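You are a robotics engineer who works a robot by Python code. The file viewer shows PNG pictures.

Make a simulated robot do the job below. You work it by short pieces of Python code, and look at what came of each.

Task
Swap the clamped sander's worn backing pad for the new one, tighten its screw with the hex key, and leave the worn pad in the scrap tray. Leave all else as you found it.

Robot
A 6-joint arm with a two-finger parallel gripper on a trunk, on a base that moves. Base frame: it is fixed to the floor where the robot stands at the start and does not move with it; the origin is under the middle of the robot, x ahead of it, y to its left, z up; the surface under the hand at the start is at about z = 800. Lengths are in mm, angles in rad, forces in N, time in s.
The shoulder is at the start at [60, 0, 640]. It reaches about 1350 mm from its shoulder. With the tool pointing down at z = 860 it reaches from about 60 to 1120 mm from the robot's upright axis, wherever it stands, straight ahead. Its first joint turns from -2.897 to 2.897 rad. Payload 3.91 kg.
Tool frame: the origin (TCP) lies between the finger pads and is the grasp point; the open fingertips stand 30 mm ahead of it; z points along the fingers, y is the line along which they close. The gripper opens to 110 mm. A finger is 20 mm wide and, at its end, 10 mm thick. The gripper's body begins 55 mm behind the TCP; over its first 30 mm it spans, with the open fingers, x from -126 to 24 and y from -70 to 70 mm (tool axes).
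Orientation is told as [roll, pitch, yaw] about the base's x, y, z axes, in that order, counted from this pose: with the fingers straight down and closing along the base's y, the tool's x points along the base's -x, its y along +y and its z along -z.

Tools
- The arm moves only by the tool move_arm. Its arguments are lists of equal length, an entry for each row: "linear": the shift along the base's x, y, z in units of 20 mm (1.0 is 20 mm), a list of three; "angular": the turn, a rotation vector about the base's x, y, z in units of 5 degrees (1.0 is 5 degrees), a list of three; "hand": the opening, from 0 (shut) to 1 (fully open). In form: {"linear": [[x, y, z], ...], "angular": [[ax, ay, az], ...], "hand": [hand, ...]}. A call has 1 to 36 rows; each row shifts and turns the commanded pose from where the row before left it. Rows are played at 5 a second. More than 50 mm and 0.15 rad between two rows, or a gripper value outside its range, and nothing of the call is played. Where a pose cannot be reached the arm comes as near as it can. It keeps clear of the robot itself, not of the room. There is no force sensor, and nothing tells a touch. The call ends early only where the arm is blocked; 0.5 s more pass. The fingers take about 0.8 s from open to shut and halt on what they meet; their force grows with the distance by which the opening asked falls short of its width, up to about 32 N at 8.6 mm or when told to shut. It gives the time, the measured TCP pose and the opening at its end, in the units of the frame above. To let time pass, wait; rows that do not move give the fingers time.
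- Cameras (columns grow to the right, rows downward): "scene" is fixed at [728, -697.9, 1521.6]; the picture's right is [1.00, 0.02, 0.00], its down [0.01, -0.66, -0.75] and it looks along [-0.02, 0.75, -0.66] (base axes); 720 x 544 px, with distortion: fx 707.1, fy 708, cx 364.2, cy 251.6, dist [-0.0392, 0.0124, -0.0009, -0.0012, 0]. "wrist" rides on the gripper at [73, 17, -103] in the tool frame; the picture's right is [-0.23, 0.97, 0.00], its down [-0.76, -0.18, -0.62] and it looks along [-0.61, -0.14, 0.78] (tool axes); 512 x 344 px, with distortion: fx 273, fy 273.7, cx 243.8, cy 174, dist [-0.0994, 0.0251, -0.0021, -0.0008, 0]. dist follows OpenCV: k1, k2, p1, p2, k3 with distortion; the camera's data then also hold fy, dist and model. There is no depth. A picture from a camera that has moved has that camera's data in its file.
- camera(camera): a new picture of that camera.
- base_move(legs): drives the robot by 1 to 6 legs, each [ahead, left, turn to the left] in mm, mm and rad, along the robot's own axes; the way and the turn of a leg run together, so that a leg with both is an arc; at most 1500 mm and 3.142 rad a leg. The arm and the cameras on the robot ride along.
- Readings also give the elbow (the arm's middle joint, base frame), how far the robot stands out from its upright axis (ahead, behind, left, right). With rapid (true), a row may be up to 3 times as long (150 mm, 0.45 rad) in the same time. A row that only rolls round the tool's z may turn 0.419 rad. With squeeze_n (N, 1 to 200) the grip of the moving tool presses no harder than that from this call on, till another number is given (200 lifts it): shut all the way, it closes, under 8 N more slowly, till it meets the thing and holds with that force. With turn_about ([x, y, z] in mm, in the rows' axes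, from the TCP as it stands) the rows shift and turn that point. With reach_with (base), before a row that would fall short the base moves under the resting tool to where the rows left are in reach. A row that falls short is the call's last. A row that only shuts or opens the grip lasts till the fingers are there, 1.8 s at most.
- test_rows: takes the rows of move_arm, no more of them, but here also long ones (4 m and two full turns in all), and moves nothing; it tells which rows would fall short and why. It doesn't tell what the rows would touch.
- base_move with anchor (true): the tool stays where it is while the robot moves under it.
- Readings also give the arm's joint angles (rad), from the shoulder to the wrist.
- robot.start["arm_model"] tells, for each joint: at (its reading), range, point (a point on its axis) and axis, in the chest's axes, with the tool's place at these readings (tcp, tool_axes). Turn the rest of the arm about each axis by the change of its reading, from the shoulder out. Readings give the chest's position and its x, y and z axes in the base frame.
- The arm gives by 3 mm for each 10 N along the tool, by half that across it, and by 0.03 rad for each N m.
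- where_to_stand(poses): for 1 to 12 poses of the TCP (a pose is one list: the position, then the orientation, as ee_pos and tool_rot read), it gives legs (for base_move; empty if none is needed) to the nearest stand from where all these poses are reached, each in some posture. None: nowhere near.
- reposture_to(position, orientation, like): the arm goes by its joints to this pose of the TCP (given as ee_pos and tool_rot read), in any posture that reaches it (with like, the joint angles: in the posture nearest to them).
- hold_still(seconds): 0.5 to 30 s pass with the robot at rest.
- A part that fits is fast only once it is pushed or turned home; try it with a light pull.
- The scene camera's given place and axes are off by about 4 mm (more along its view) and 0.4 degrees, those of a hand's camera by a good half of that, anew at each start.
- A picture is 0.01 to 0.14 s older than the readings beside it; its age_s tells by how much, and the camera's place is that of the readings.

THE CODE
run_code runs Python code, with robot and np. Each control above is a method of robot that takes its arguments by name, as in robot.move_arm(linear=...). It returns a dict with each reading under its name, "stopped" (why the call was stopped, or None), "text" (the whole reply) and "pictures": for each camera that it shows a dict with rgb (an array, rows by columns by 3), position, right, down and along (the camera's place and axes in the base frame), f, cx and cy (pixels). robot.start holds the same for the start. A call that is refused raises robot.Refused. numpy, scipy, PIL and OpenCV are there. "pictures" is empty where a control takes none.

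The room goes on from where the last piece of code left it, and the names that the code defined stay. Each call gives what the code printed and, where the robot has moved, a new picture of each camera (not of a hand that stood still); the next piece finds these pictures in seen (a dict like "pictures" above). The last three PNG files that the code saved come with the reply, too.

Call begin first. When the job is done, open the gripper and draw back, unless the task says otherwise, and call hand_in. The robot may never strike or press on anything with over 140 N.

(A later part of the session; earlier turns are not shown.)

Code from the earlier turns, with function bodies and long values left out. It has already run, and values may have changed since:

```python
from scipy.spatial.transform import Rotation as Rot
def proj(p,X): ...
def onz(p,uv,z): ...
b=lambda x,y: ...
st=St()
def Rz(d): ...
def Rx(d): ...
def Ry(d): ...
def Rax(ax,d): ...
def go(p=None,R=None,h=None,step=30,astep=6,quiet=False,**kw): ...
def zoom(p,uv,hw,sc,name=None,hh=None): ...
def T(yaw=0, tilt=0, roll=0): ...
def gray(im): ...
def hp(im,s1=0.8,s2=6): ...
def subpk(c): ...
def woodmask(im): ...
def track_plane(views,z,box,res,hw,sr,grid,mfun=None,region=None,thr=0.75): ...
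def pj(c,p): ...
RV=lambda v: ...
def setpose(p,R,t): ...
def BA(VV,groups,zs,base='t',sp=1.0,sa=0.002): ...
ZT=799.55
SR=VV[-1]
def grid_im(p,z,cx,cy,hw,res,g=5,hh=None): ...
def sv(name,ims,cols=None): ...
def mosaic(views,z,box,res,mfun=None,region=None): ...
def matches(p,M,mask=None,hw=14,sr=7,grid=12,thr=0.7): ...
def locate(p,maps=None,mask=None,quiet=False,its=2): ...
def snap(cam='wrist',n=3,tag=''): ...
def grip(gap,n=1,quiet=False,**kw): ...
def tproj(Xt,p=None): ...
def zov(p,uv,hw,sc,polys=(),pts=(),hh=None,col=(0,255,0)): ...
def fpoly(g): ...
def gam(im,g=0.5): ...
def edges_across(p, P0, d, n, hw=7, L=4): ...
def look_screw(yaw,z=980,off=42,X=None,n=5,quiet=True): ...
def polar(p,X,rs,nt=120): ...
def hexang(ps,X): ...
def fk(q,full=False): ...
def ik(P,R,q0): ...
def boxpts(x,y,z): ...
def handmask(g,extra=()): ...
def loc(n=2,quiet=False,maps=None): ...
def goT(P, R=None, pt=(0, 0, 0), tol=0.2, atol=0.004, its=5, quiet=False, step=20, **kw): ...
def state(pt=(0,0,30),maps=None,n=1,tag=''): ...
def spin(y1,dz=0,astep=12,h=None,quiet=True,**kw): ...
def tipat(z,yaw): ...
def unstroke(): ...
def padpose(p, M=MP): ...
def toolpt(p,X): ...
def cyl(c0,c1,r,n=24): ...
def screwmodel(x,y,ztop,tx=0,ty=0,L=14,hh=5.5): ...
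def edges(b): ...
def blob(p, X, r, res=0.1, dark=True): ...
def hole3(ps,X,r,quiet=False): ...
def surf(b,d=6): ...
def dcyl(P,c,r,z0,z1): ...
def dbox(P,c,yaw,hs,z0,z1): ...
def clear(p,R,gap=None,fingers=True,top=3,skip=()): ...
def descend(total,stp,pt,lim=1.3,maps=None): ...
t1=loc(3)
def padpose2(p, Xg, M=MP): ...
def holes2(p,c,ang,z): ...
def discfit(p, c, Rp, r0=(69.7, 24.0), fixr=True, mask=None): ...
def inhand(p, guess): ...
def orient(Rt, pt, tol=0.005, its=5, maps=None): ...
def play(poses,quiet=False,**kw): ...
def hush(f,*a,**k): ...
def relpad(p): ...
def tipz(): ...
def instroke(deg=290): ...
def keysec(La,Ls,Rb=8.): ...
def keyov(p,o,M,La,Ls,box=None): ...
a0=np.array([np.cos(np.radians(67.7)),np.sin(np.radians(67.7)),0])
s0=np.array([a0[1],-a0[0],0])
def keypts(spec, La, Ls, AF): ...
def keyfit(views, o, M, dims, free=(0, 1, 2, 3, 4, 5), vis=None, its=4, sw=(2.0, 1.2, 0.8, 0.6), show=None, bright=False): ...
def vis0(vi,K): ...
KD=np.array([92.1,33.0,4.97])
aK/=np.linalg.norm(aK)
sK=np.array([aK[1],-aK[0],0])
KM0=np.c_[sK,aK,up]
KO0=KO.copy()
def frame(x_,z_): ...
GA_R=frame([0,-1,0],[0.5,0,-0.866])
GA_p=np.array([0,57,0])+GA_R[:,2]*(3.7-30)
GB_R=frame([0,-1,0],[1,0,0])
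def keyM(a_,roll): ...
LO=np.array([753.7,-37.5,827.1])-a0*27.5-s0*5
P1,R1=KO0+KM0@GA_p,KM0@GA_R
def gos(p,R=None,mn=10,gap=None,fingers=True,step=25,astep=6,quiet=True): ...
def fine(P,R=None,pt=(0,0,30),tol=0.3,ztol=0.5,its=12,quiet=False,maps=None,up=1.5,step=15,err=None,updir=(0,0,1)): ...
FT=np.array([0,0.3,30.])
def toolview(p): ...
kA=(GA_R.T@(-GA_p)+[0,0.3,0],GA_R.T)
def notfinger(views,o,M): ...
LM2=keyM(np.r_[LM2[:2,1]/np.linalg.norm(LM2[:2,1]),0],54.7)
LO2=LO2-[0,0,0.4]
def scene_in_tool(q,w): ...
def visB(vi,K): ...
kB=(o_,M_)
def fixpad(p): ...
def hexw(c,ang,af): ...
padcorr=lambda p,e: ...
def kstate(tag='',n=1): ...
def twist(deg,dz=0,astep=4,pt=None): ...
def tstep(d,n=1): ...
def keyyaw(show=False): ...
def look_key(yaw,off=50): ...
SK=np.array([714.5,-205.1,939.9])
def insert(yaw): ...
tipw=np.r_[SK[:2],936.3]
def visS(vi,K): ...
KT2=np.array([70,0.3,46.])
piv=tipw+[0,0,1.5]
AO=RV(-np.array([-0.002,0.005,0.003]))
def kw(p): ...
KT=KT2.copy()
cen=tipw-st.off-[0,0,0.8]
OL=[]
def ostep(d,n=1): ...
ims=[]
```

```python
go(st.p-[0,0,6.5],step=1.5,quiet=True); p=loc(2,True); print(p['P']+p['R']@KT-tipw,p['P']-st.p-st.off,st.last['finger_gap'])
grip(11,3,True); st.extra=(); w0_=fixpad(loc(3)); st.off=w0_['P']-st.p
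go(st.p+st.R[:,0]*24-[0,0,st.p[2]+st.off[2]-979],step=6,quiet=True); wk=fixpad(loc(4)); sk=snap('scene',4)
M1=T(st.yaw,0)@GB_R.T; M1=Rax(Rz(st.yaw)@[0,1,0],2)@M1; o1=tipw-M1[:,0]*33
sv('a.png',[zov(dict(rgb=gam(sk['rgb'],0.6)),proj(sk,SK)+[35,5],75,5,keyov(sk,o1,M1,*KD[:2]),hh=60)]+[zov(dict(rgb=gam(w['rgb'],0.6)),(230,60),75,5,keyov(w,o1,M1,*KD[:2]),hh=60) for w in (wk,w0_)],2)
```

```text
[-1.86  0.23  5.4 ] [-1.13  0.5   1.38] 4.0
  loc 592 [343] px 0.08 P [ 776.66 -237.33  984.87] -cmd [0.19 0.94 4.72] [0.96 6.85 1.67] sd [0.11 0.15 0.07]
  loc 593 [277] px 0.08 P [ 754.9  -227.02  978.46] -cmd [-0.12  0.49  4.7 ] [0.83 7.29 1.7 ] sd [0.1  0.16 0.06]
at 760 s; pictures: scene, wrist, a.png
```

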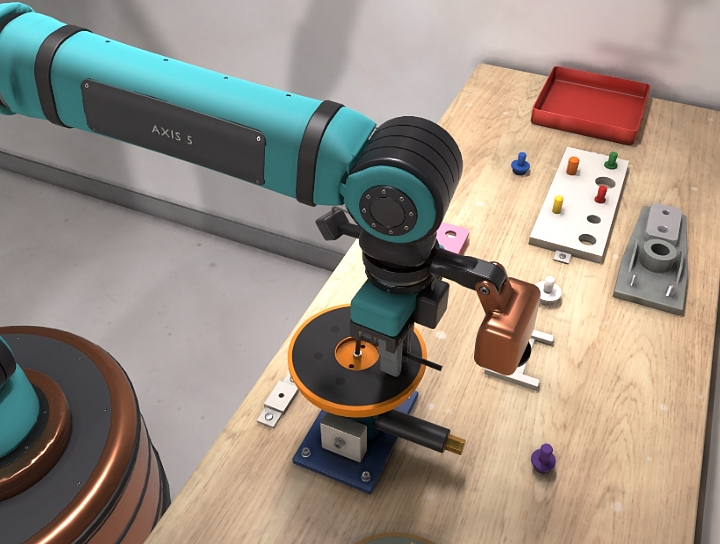

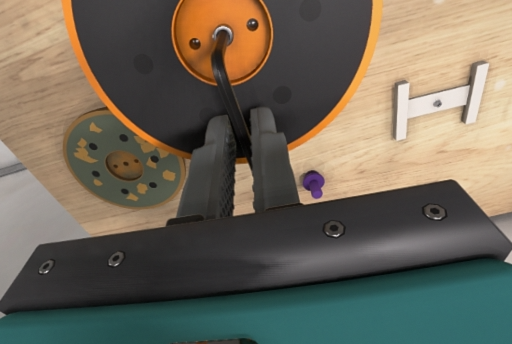

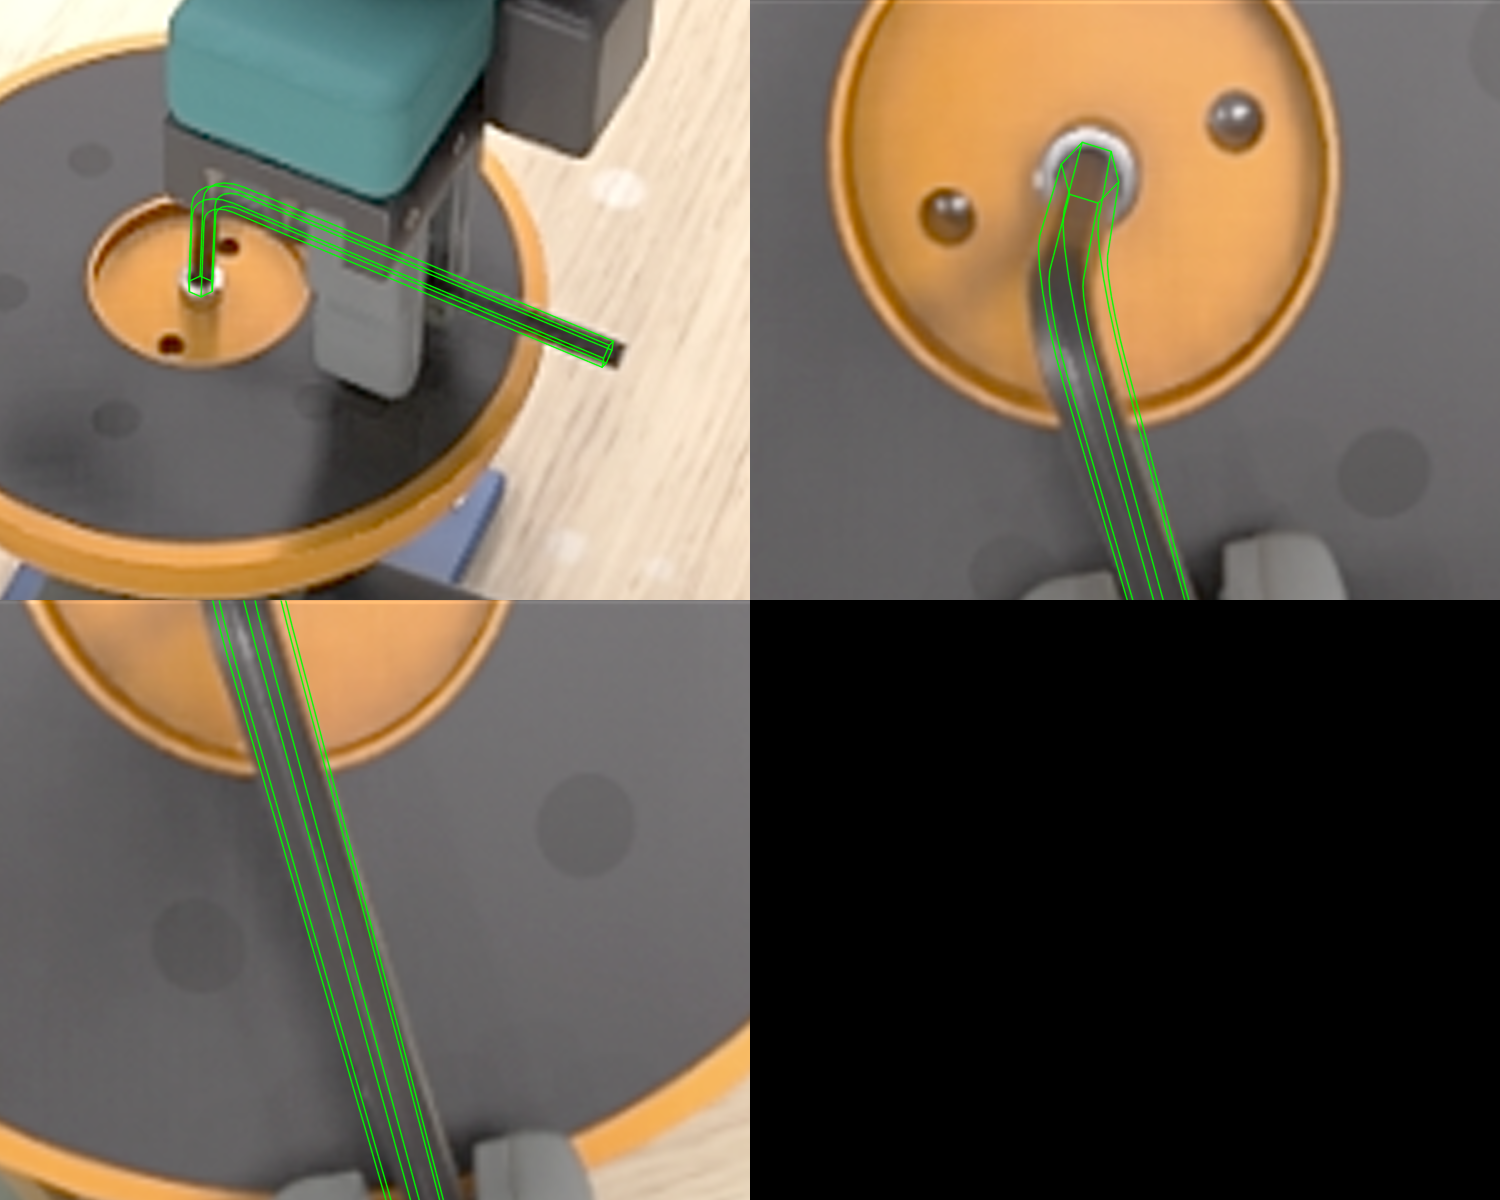

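```python
yaw0=-24.5; Ru=T(yaw0,0); KT=np.array([6.9,0.3,45.8]); Pu=tipw-Ru@KT; axy=Rz(yaw0)@[0,1,0]
D=Rax(axy,5); Rd=D@Ru; Pd=piv+D@(Pu-piv)
go(Pd-st.off,AO@Rd,step=6,astep=2,quiet=True); p=fine(Pd+Rd@[0,0,30],None,[0,0,30],tol=0.5,ztol=0.6,its=6,err=padcorr)
grip(0,4); st.extra=(boxpts((2,12),(-4,4),(28,48)),boxpts((-90,10),(-4,4),(8,18)))
c_=st.p+st.R@(KT-[0,0,1.5]); play([(c_-Rax(axy,-i)@st.R@(KT-[0,0,1.5]),Rax(axy,-i)@st.R,0) for i in range(1,6)]); st.yaw=yaw0
e,dev=kstate('upright')
for dz in (1.5,1.5,1.5,2):
    go(st.p+[0,0,dz],quiet=True); e,dev=kstate('up')
    if dev[2]<-2.5: break
q=snap('scene',3); sv('a.png',[gam(zoom(st.K,(240,105),25,12),0.7),zoom(q,proj(q,SK),100,3)])
```

```text
fine 4 err [0.34 0.3  0.44] mrad [1.22 3.63 6.01] n 215 off [0.11 1.99 5.67]
t 766.8 pos [ 724.1 -209.5  981.7] err [-0.12  2.08  5.6 ] aerr [0.09 0.05 0.53] gap 4.4 q [0.312, 0.195, 0.0, 1.501, 0.016, 1.525, 0.11] 
t 768.1 pos [ 720.1 -208.6  981.9] err [-0.63  1.39  5.04] aerr [0.17 0.66 0.02] gap 4.4 q [0.307, 0.164, 0.0, 1.539, 0.003, 1.442, 0.12] 
upright tip-socket [ 0.18  0.02 -3.24] dev [-0.24 -0.34 -0.05] mrad [ 3.3  10.91  1.64] gap 4.4
up tip-socket [ 0.17  0.03 -3.19] dev [-0.26 -0.32 -1.5 ] mrad [ 3.02 10.14  1.97] gap 4.4
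up tip-socket [0.01 0.28 0.06] dev [-0.42 -0.07  0.25] mrad [3.93 8.73 1.54] gap 4.4
up tip-socket [0.01 0.42 1.38] dev [-0.42  0.07  0.07] mrad [4.01 9.3  1.49] gap 4.4
up tip-socket [-0.07 -0.45  2.84] dev [-0.5  -0.8  -0.46] mrad [4.19 9.21 1.48] gap 4.4
at 770 s; pictures: scene, wrist, a.png
```

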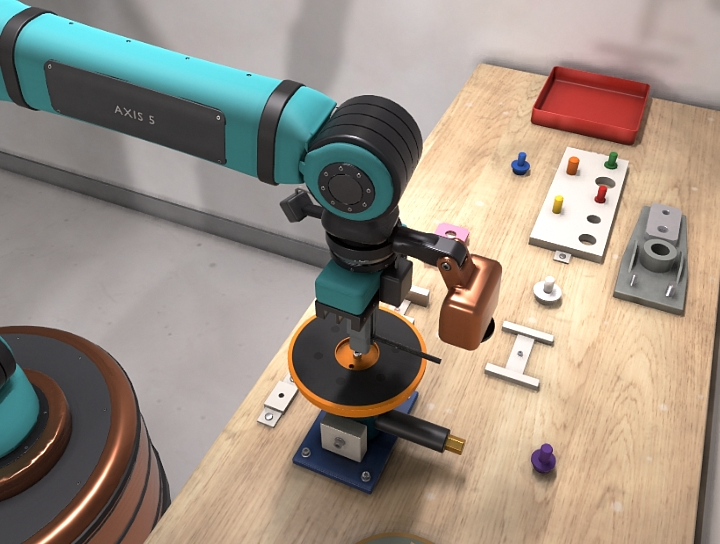

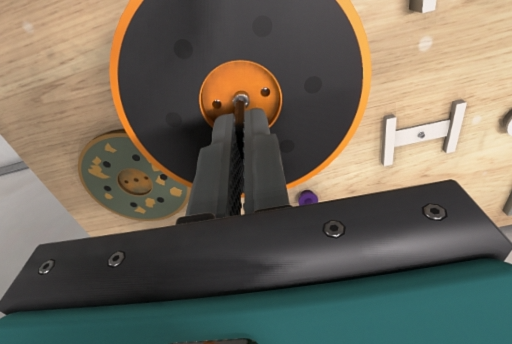

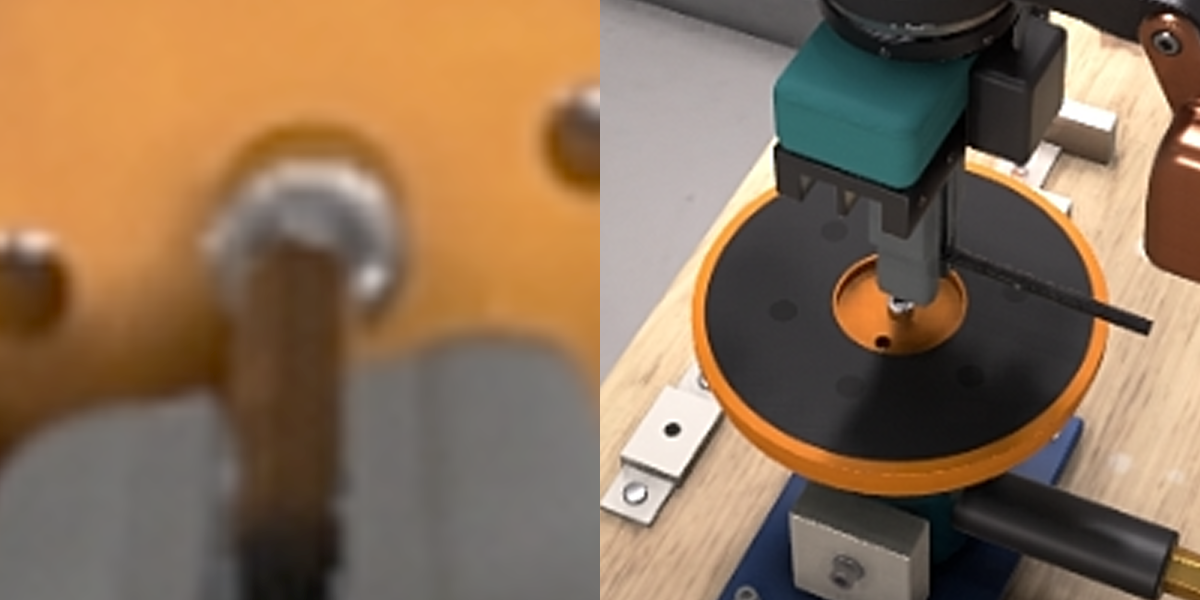

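```python
go(st.p+[0,0,12],quiet=True)
hv3=[look_key(-60),look_key(0)]
sv('a.png',[grid_im(p,940,714.55,-205.25,7,0.028,2) for p in hv3],2)
gos([780,-260,1050],T(0,0),mn=3); gos([850,-330,1080],Rx(-20)@T(0,0)); wa=loc(5); sa=snap('scene',5)
gos([830,-330,1080],Rx(-20)@T(-45,0)); wb=loc(5); sb=snap('scene',5)
vs=[toolview(wa),toolview(wb),scene_in_tool(sa,wa),scene_in_tool(sb,wb)]
o_,M_,_=keyfit(vs,*kB,KD,vis=visB,sw=(2.5,1.5,1,0.8,0.6),its=5); kB=(o_,M_); KT=kB[0]+kB[1]@[33,0,0]; print('tip',KT,np.degrees(Rot.from_matrix(kB[1]@GB_R).as_rotvec()))
sv('b.png',[zov(dict(rgb=gam(p['rgb'],0.7)),proj(p,[-30,0,25]),85,4.2,keyov(p,*kB,*KD[:2]),hh=60) for p in vs[2:]],1)
```

```text
path clearance (33.5, 'fing', 'spad')
  path clearance (87.9, 'fing', 'spad')
  loc 608 [625] px 0.06 P [ 849.58 -330.94 1085.79] -cmd [-0.42 -0.94  5.79] [-2.17  2.52 -0.11] sd [0.18 0.2  0.15]
  path clearance (144.7, 'fing', 'spad')
  loc 610 [228] px 0.08 P [ 830.49 -329.66 1085.65] -cmd [0.49 0.34 5.65] [0.77 6.27 3.08] sd [0.3  0.36 0.28]
   key o [ 5.46 -0.23 12.37] dims [92.1  33.    4.97] n [18, 18, 62, 61] res 0.18 s [0.051, 0.011, 0.999] a [-0.998, 0.043, 0.05]
tip [ 7.14  0.11 45.32] [-0.67  2.9  -2.47]
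at 780 s; pictures: scene, wrist, a.png, b.png
```

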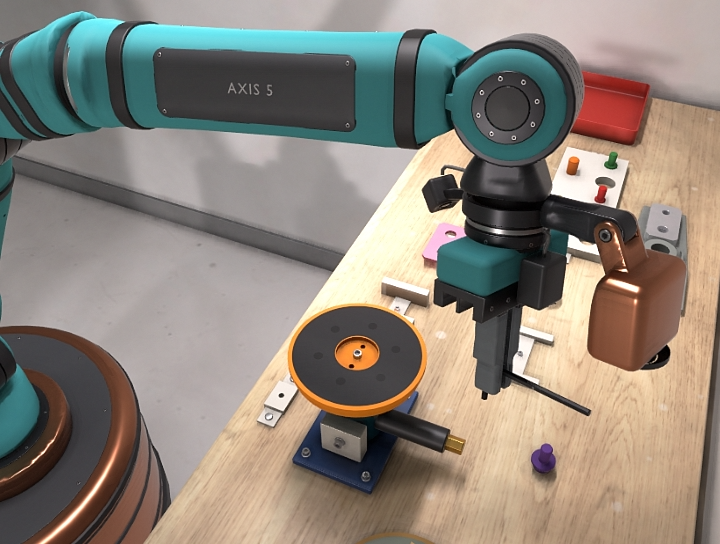

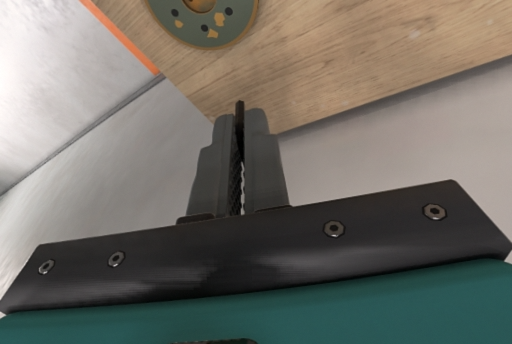

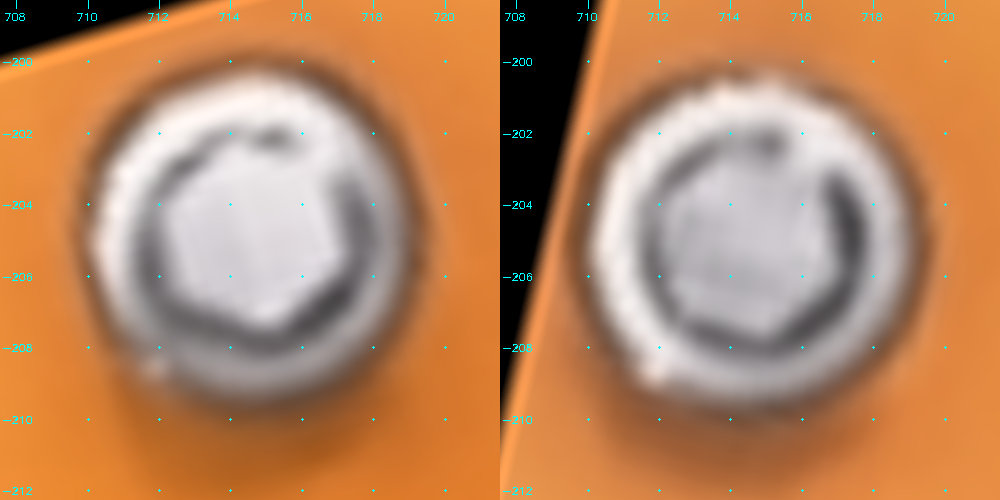

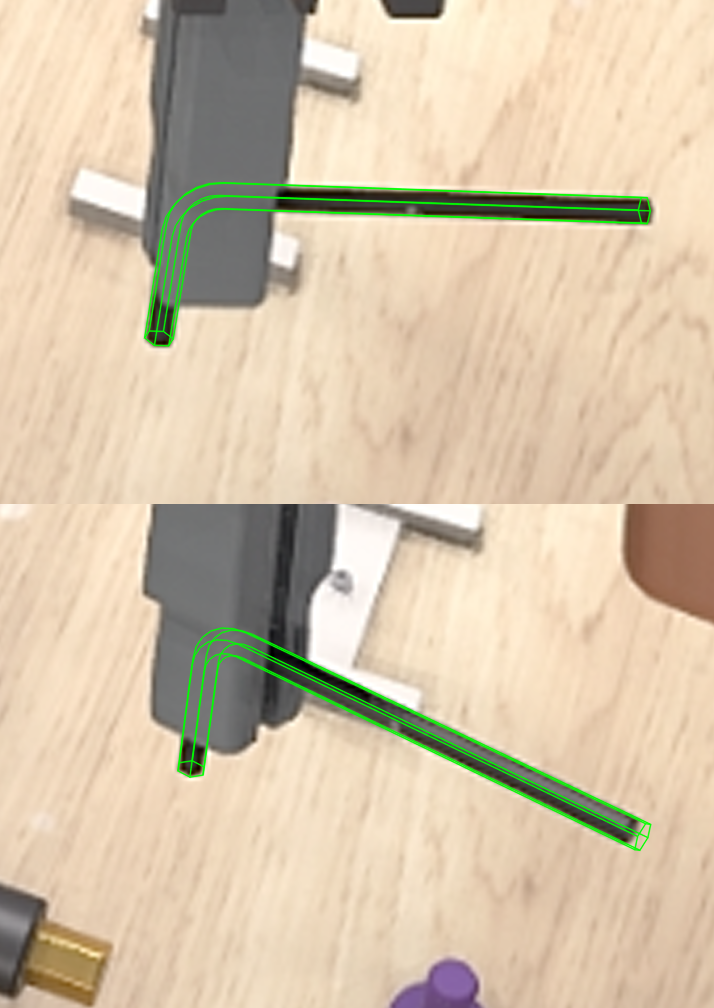

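```python
o_,M_,_=keyfit(vs,np.array([5.4,0.2,12.4]),Ry(4)@GB_R.T,KD,vis=visB,free=(0,2,4),sw=(2.5,1.5,1,0.8,0.6),its=5); kB=(o_,M_); print(np.degrees(Rot.from_matrix(kB[1]@GB_R).as_rotvec()))
sv('b.png',[zov(dict(rgb=gam(p['rgb'],0.7)),proj(p,[-30,0,25]),85,4.2,keyov(p,*kB,*KD[:2]),hh=60) for p in vs[2:]],1)
R3=LM2@kB[1].T; P3=LO2-R3@kB[0]; print(clear(P3,R3,10,top=3))
gos([780,-200,1060],T(0,0)); gos([700,-60,1040],T(30,0)); gos(P3+[-15,5,80],R3); gos(P3+[0,0,20]-st.off,R3,mn=5)
KP=kB[0]+kB[1]@[0,45,0]; orient(R3,KP,0.007)
fine(LO2+LM2[:,1]*45+[0,0,5],None,KP,tol=0.8,ztol=0.8)
p=fine(LO2+LM2[:,1]*45+[0,0,0.3],None,KP,tol=0.8,ztol=0.5,step=2)
```

```text
key o [ 6.33  0.2  12.49] dims [92.1  33.    4.97] n [18, 18, 62, 65] res 0.25 s [0.024, 0.0, 1.0] a [-1.0, 0.0, 0.024]
[0.  1.4 0. ]
[(4.6, 'fing', 'table'), (4.7, 'fing', 'npad'), (27.6, 'cam', 'spad')]
  path clearance (94.7, 'fing', 'spad')
  path clearance (82.5, 'fing', 'spad')
  path clearance (62.7, 'fing', 'spad')
  path clearance (6.0, 'fing', 'npad')
  orient 0 [-4.9  -1.34 -0.02]
  fine 0 err [0.76 0.12 0.71] mrad [-5.5  -1.37 -0.53] n 313 off [1.18 1.11 5.61]
  fine 0 err [-0.59  0.17  0.41] mrad [-4.72 -1.36 -0.83] n 306 off [0.6  1.27 6.02]
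at 790 s; pictures: scene, wrist, b.png
```

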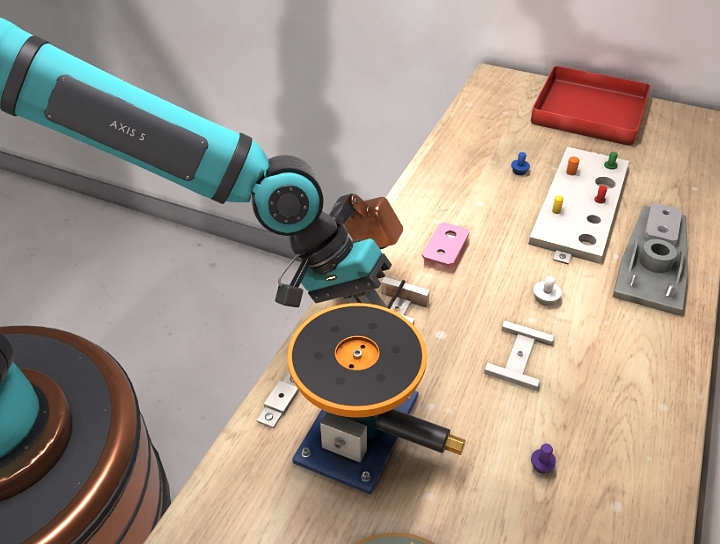

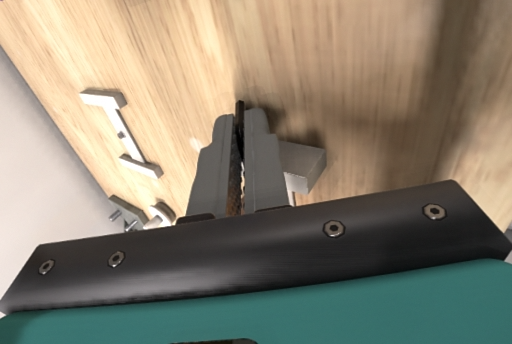

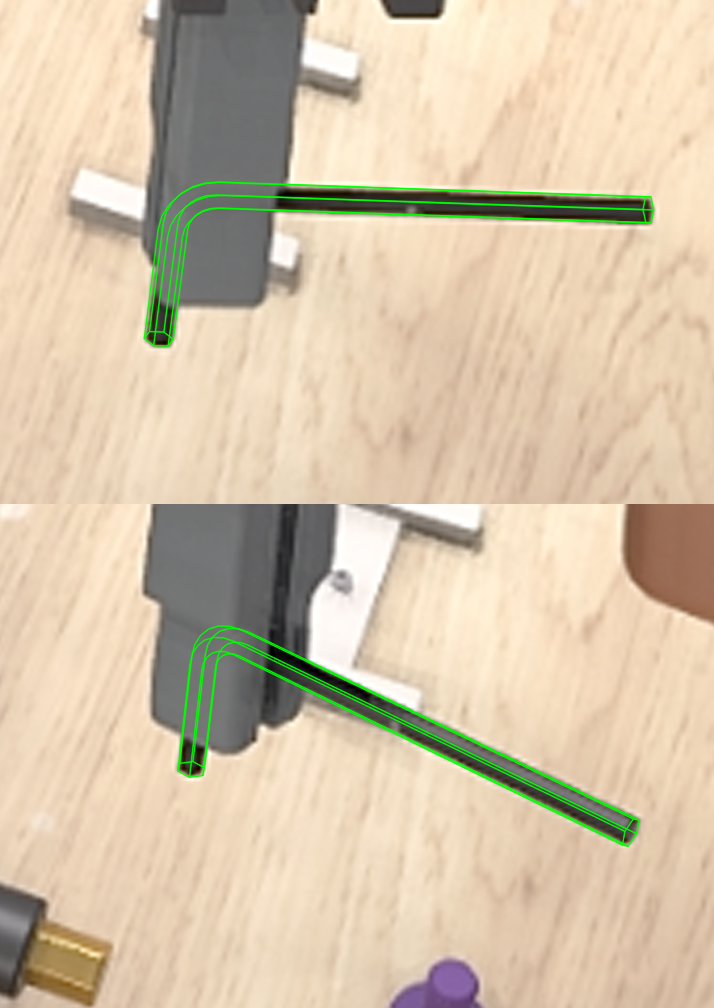

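```python
grip(10.5,4,True); st.extra=()
go(st.p-st.R[:,2]*40,step=4,quiet=True); pl5=loc(3)
gos(P3-R3[:,2]*90-st.off,R3,mn=5); pl4=loc(3)
P2,R2=LO2+LM2@GA_p,LM2@GA_R
gos(P2+[0,0,95],R2); pl3=loc(3)
gos(P2-R2[:,2]*25-st.off,R2); pl2=loc(3)
vs=[pl2,pl3,pl4,pl5]; LO3,LM3,_=keyfit(vs,LO2,LM2,KD,vis=notfinger(vs,LO2,LM2),sw=(2.5,1.5,1,0.8,0.6),its=5); print(LO2,np.degrees(Rot.from_matrix(LM3@LM2.T).as_rotvec()))
sv('a.png',[zov(dict(rgb=gam(p['rgb'],0.7)),proj(p,LO+a0*35),80,3.5,keyov(p,LO3,LM3,*KD[:2])) for p in vs],2)
```

```text
loc 615 [355] px 0.16 P [711.44 -44.65 870.29] -cmd [-0.27  1.17  5.1 ] [-3.7  -0.8  -0.71] sd [0.14 0.07 0.15]
  path clearance (22.5, 'fing', 'npad')
  loc 616 [381] px 0.18 P [687.55 -34.94 910.94] -cmd [2.37 1.05 5.66] [-3.61 -1.23 -0.47] sd [0.08 0.09 0.13]
  path clearance (60.7, 'fing', 'npad')
  loc 617 [99] px 0.09 P [771.29 -11.53 951.59] -cmd [0.33 1.12 5.26] [-7.07  1.45  8.12] sd [0.19 0.22 0.22]
  path clearance (21.1, 'fing', 'npad')
  loc 618 [35] px 0.15 P [781.28 -17.14 873.03] -cmd [1.27 0.81 5.01] [-6.36  3.49  6.58] sd [0.17 0.12 0.14]
   key o [738.66 -60.64 827.93] dims [92.1  33.    4.97] n [74, 91, 32, 25] res 0.19 s [0.521, -0.23, -0.822] a [0.382, 0.924, -0.016]
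[738.87 -61.02 827.43] [-0.64  0.89  0.2 ]
at 799 s; pictures: scene, wrist, a.png
```

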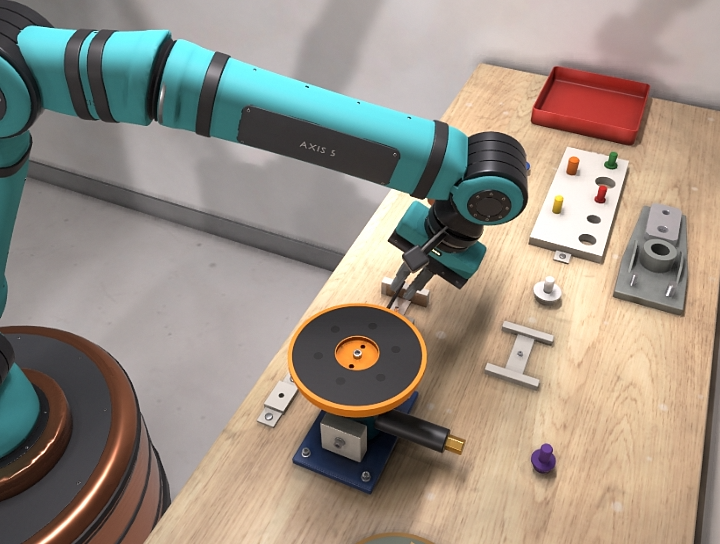

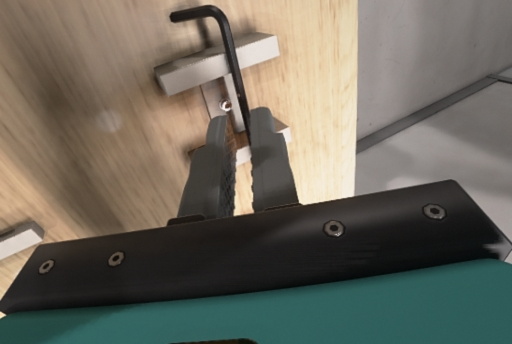

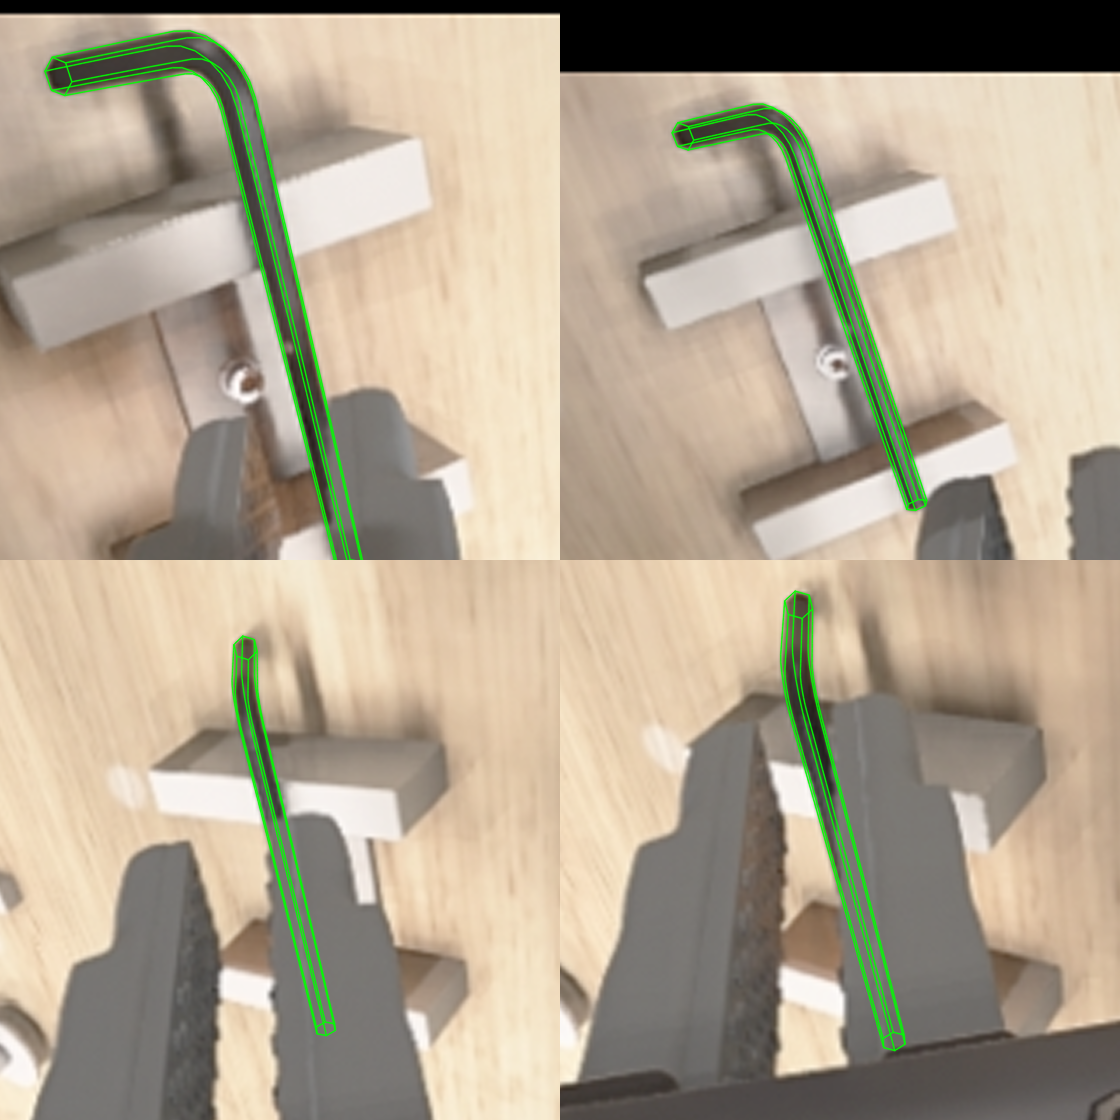

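```python
LM3=keyM(np.r_[LM3[:2,1]/np.linalg.norm(LM3[:2,1]),0],54.7); LO3=np.r_[LO3[:2],827.1]
P2,R2=LO3+LM3@GA_p,LM3@GA_R
go(P2-R2[:,2]*25-st.off,R2,quiet=True); orient(R2,FT,0.006)
fine(P2+R2[:,2]*(30-8),None,FT,tol=0.7,ztol=0.7,updir=-R2[:,2],step=6)
p=fine(P2+R2[:,2]*29.8,None,FT,tol=0.5,ztol=0.4,updir=-R2[:,2],step=3); pre=loc(3)
grip(0,4); go(st.p+[0,0,15],step=3,quiet=True); pb=loc(3)
kA2=(pre['R'].T@(LO3-pre['P']),pre['R'].T@LM3); print(kA2[0],kA[0])
sv('a.png',[zov(dict(rgb=gam(p['rgb'],0.7)),(224,90),90,4,keyov(toolview(p),*kA,*KD[:2])) for p in (pre,pb)])
```

```text
orient 1 [3.31 2.6  1.31]
  fine 5 err [-0.32  0.34 -0.33] mrad [-3.33  4.53  4.84] n 19 off [0.38 0.61 4.75]
locate: no matches
  fine 11 err [-0.06  0.64 -0.25] mrad [-3.97  4.39  4.75] n 11 off [1.13 0.52 4.28]
  loc 639 [15] px 0.08 P [770.98 -11.76 850.84] -cmd [1.32 0.65 4.33] [-3.85  4.36  4.81] sd [0.23 0.4  0.41]
t 817.1 pos [770.6 -11.5 851.8] err [0.94 0.9  5.29] aerr [-0.21 -0.17  0.3 ] gap 4.2 q [0.058, 0.361, 0.0, 1.543, 0.14, 1.637, -1.26] 
  loc 640 [15] px 0.14 P [771.19 -13.2  864.79] -cmd [ 1.54 -0.79  3.28] [-3.57 -3.02  5.17] sd [0.18 0.19 0.2 ]
[57.55  0.29 26.17] [57.   0.3 26.3]
at 818 s; pictures: scene, wrist, a.png
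```

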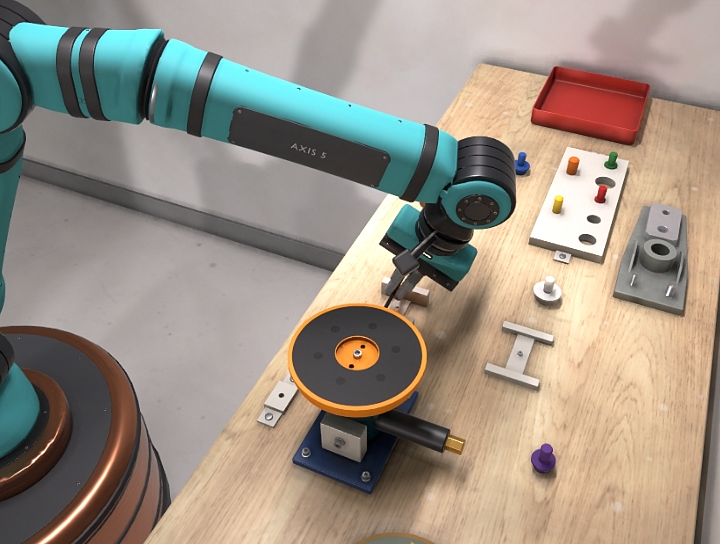

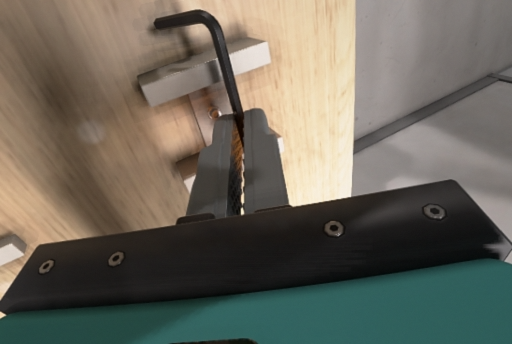

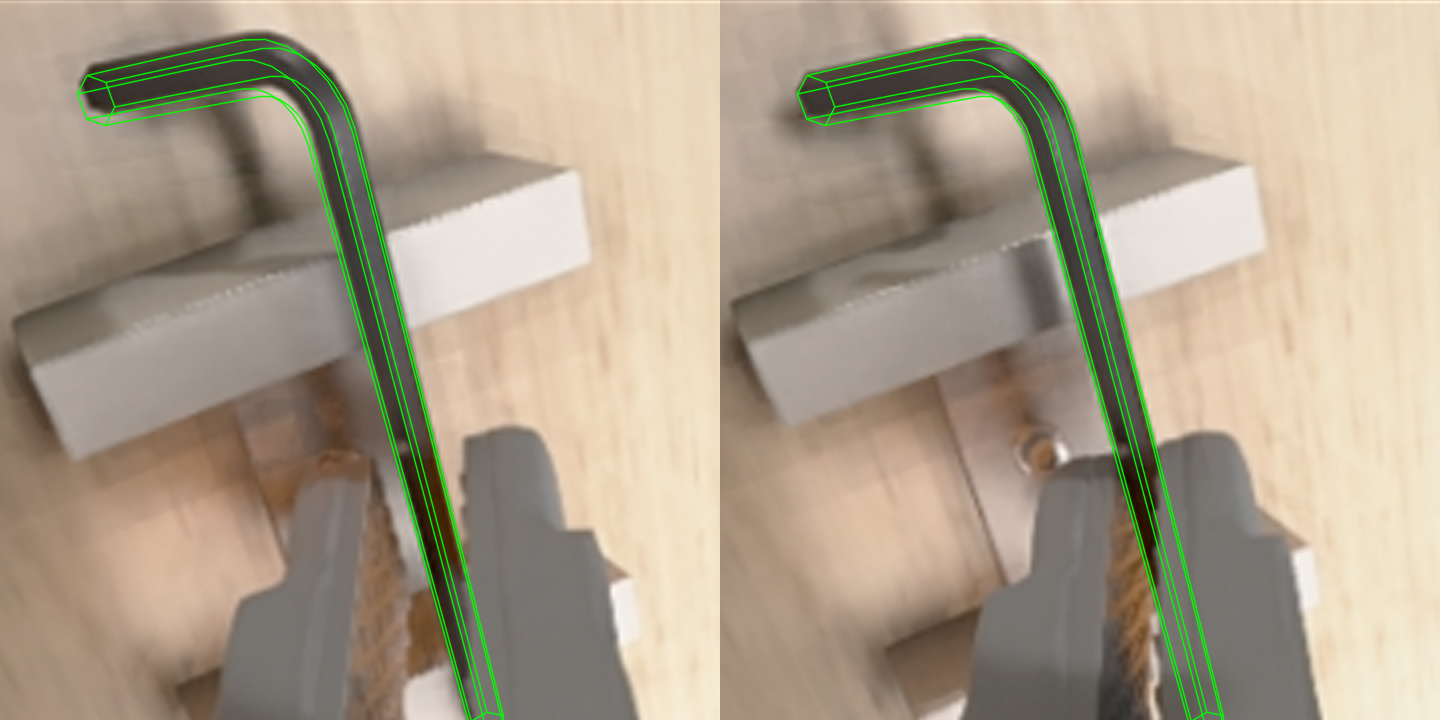

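```python
gos(st.p+[0,0,80],mn=5); gos(P1+[0,0,100],R1); gos(P1+[0,0,20]-st.off,R1,mn=5)
KP=kA[0]+kA[1]@[0,45,0]; orient(R1,KP,0.006)
fine(KO0+aK*45+[0,0,4],None,KP,tol=0.8,ztol=0.7)
p=fine(KO0+aK*45+[0,0,0.4],None,KP,tol=0.7,ztol=0.4,step=2)
grip(8.5,4); go(st.p-st.R[:,2]*30,step=4,quiet=True); gos(st.p+[0,0,80],mn=5)
grip(110,2,True); gos([900,-90,1000],T(0,0)); gos([910,-90,900],T(0,0)); kf=loc(3)
sv('a.png',[zov(dict(rgb=gam(kf['rgb'],0.8)),proj(kf,KO0+aK*45+sK*10),95,5,keyov(kf,KO0,KM0,*KD[:2])[::3],hh=65)])
```

```text
path clearance (25.2, 'fing', 'npad')
  path clearance (67.8, 'cam', 'spad')
  path clearance (18.0, 'fing', 'krest')
  orient 0 [-3.11  0.16  4.1 ]
  fine 3 err [ 0.01  0.45 -0.33] mrad [-2.46  1.08  3.37] n 259 off [-0.31  0.    4.68]
  fine 1 err [-0.4  -0.07  0.22] mrad [-2.54  0.2   3.94] n 260 off [0.02 0.16 5.21]
t 829.4 pos [906.2 -67.8 834.5] err [ 0.85 -0.74  4.25] aerr [-0.05 -0.13  0.18] gap 8.1 q [0.037, 0.314, 0.0, 1.663, -0.284, 0.684, -1.031] 
  path clearance (28.3, 'cam', 'spad')
  path clearance (72.4, 'cam', 'spad')
  path clearance (62.7, 'fing', 'white')
  loc 648 [324] px 0.07 P [910.53 -89.48 903.93] -cmd [0.53 0.52 3.93] [1.78 8.5  1.92] sd [0.06 0.05 0.04]
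at 839 s; pictures: scene, wrist, a.png
```

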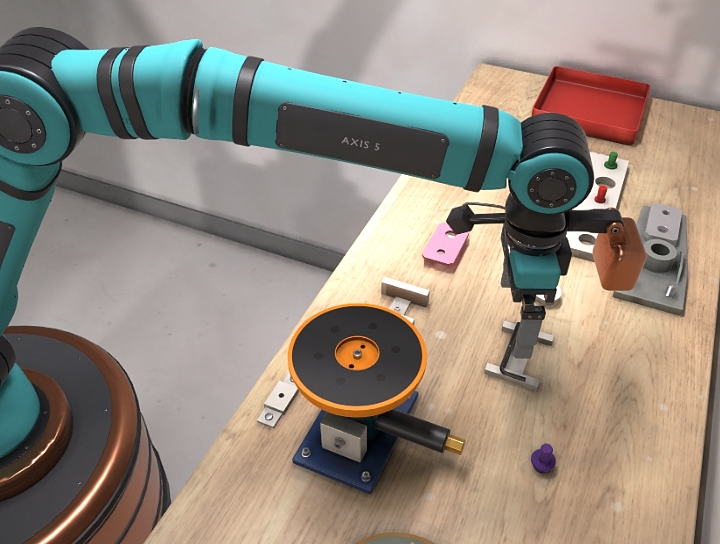

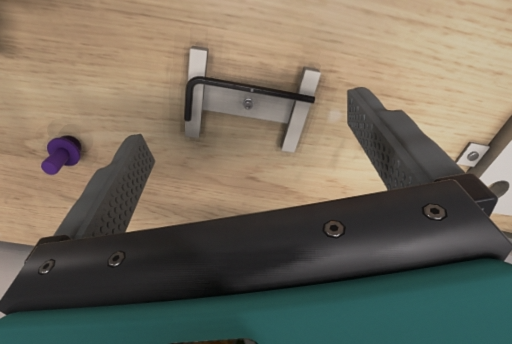

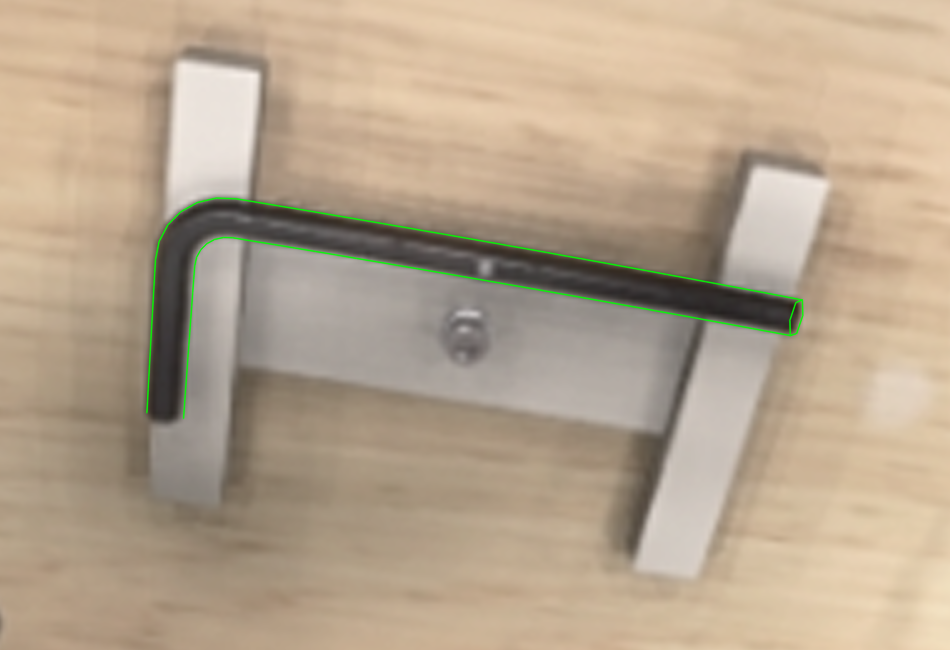

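```python
gos([850,-100,1060],T(0,0)); gos([720,-440,1020],T(0,0)); wv=loc(3); q=snap('scene',5)
sv('a.png',zoom(q,(590,105),80,8,hh=55))
for z in (830,835,840): print(z,onz(SR,[b(398,208),b(468,80),b(750,135),b(712,272)],z).round(0).tolist())
print('foot',onz(SR,[b(396,245),b(700,312)],ZT).round(0).tolist())
W_=onz(SR,[(0,170),(330,274)],0); print('wall foot',W_, 'along a0',W_@a0,'table end',onz(SR,[(480,64),(720,108)],ZT)@a0)
print('back wall',onz(t1,[(0,140),(138,113)],0)@s0,'table back',onz(SR,(700,540),ZT)@s0)
print(robot.where_to_stand(poses=[[1150,500,850,0,0,0],[1150,500,1000,0,0,0]])['text'])
sv('b.png',grid_im(wv,815.9,758,-420,90,0.2,10))
```

```text
path clearance (71.9, 'fing', 'white')
  path clearance (65.6, 'fing', 'spad')
  loc 649 [136] px 0.10 P [ 721.51 -439.6  1021.33] -cmd [1.51 0.4  1.33] [3.05 6.26 2.05] sd [0.27 0.23 0.3 ]
830 [[1035.0, 507.0, 830.0], [1114.0, 688.0, 830.0], [1294.0, 613.0, 830.0], [1219.0, 435.0, 830.0]]
835 [[1033.0, 498.0, 835.0], [1112.0, 678.0, 835.0], [1290.0, 603.0, 835.0], [1216.0, 426.0, 835.0]]
840 [[1031.0, 490.0, 840.0], [1109.0, 668.0, 840.0], [1286.0, 594.0, 840.0], [1212.0, 418.0, 840.0]]
foot [[1039.0, 512.0, 800.0], [1220.0, 436.0, 800.0]]
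wall foot [[-683.46 1462.87    0.  ]
 [ 595.82  916.41    0.  ]] along a0 [1094.11 1073.95] table end [1063.57 1077.91]
back wall [1129.66 1162.32] table back 1134.4241849721075
legs: [[450.0, 225.0, 0.0]]
at 844 s; pictures: scene, wrist, a.png, b.png
```

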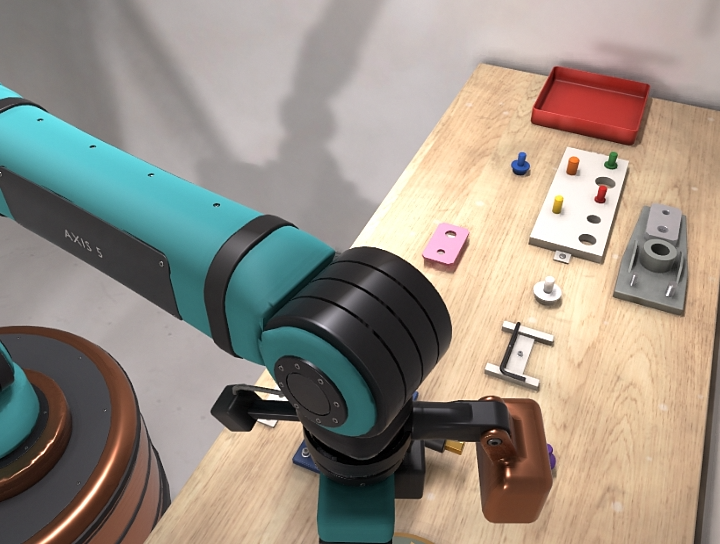

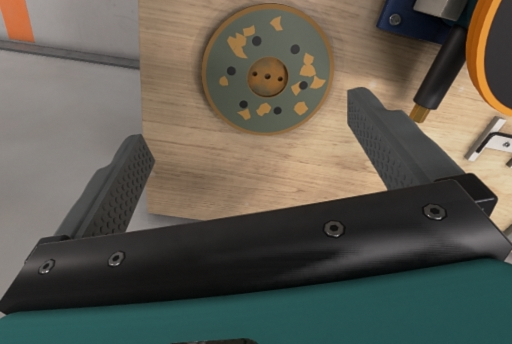

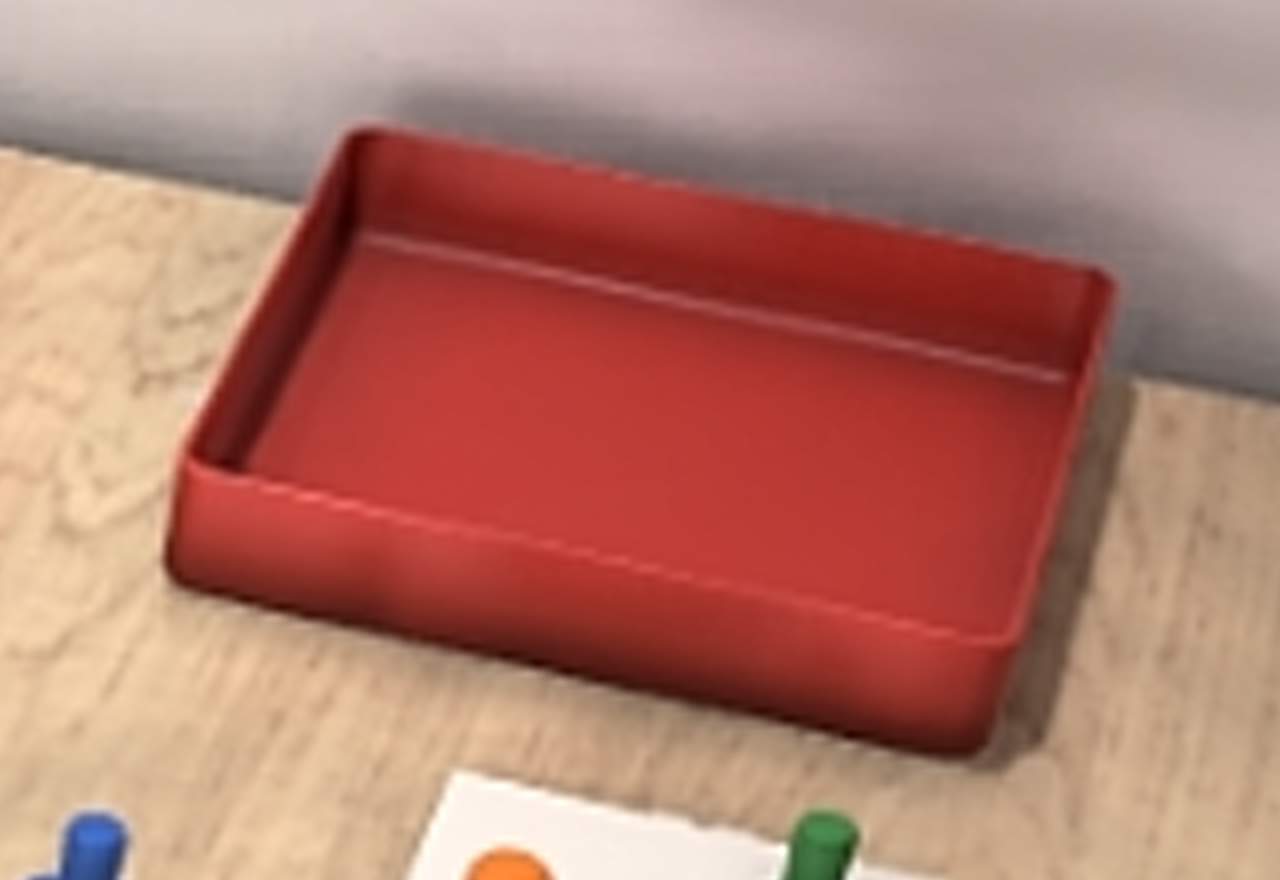

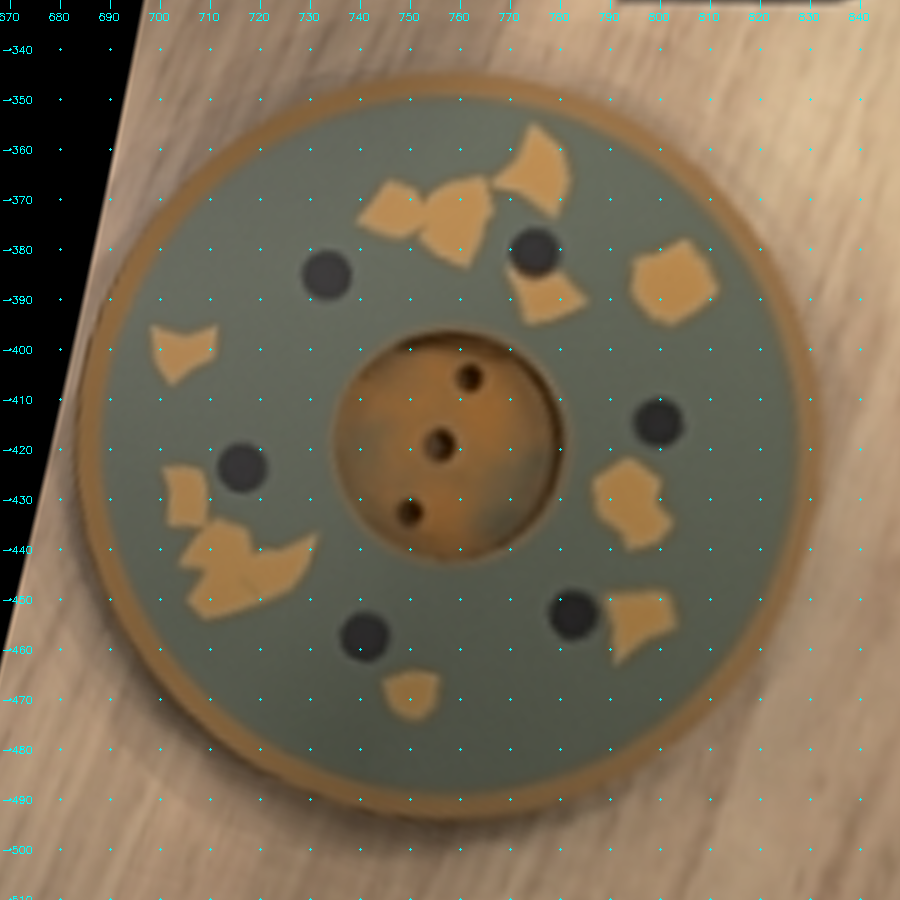

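```python
WC=np.array([758.0,-419.3])
MW=mosaic([wv],815.9,(670,850,-510,-330),0.5,None,lambda X,Y:(np.hypot(X-WC[0],Y-WC[1])<74)&(np.hypot(X-WC[0],Y-WC[1])>22))
Rw=T(-22.3,0); G=np.r_[WC,0]+Rw@np.array([0,-48.1,0]); st.off=wv['P']-st.p
grip(60,3,True); gos(G+[0,0,880],Rw); p=loc(1,maps=[MW]); st.off=p['P']-st.p
fine(G+[0,0,820],Rw,tol=0.8,ztol=1,maps=[MW])
p0=fine(G+[0,0,811.0],Rw,tol=0.6,ztol=0.4,maps=[MW],step=4)
grip(0,5); p1=loc(3,maps=[MW]); WT=p1['R'].T@(np.r_[WC,815.9]-p1['P']); print('pad face in tool',WT)
go(st.p+[0,0,20],step=4,quiet=True); p2=snap(n=2)
sv('a.png',[gam(zoom(p,(320,110),150,2.3,hh=110),0.8) for p in (p1,p2)])
```

```text
path clearance (35.3, 'fing', 'worn')
  loc 651 [137] px 0.15 P [ 740.1  -463.69  884.4 ] -cmd [0.35 0.12 4.4 ] [-1.72  8.68  0.8 ] sd [0.09 0.09 0.13]
  fine 0 err [-0.02  0.3  -0.88] mrad [0.7  2.72 1.39] n 130 off [0.33 0.41 3.52]
  fine 8 err [ 0.1  -0.22  0.02] mrad [0.46 2.83 1.54] n 127 off [ 0.48 -0.36  3.06]
t 859.0 pos [ 739.9 -465.2  841.1] err [ 0.53 -1.54  3.13] aerr [-0.02  0.26  0.07] gap 53.3 q [0.599, 0.415, 0.0, 1.449, -0.002, 1.276, -0.211] 
  loc 662 [129] px 0.16 P [ 739.96 -463.65  840.49] -cmd [0.59 0.01 2.53] [ 0.39  4.48 -0.5 ] sd [0.04 0.04 0.1 ]
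pad face in tool [ 0.06 47.91 24.53]
at 860 s; pictures: scene, wrist, a.png
```

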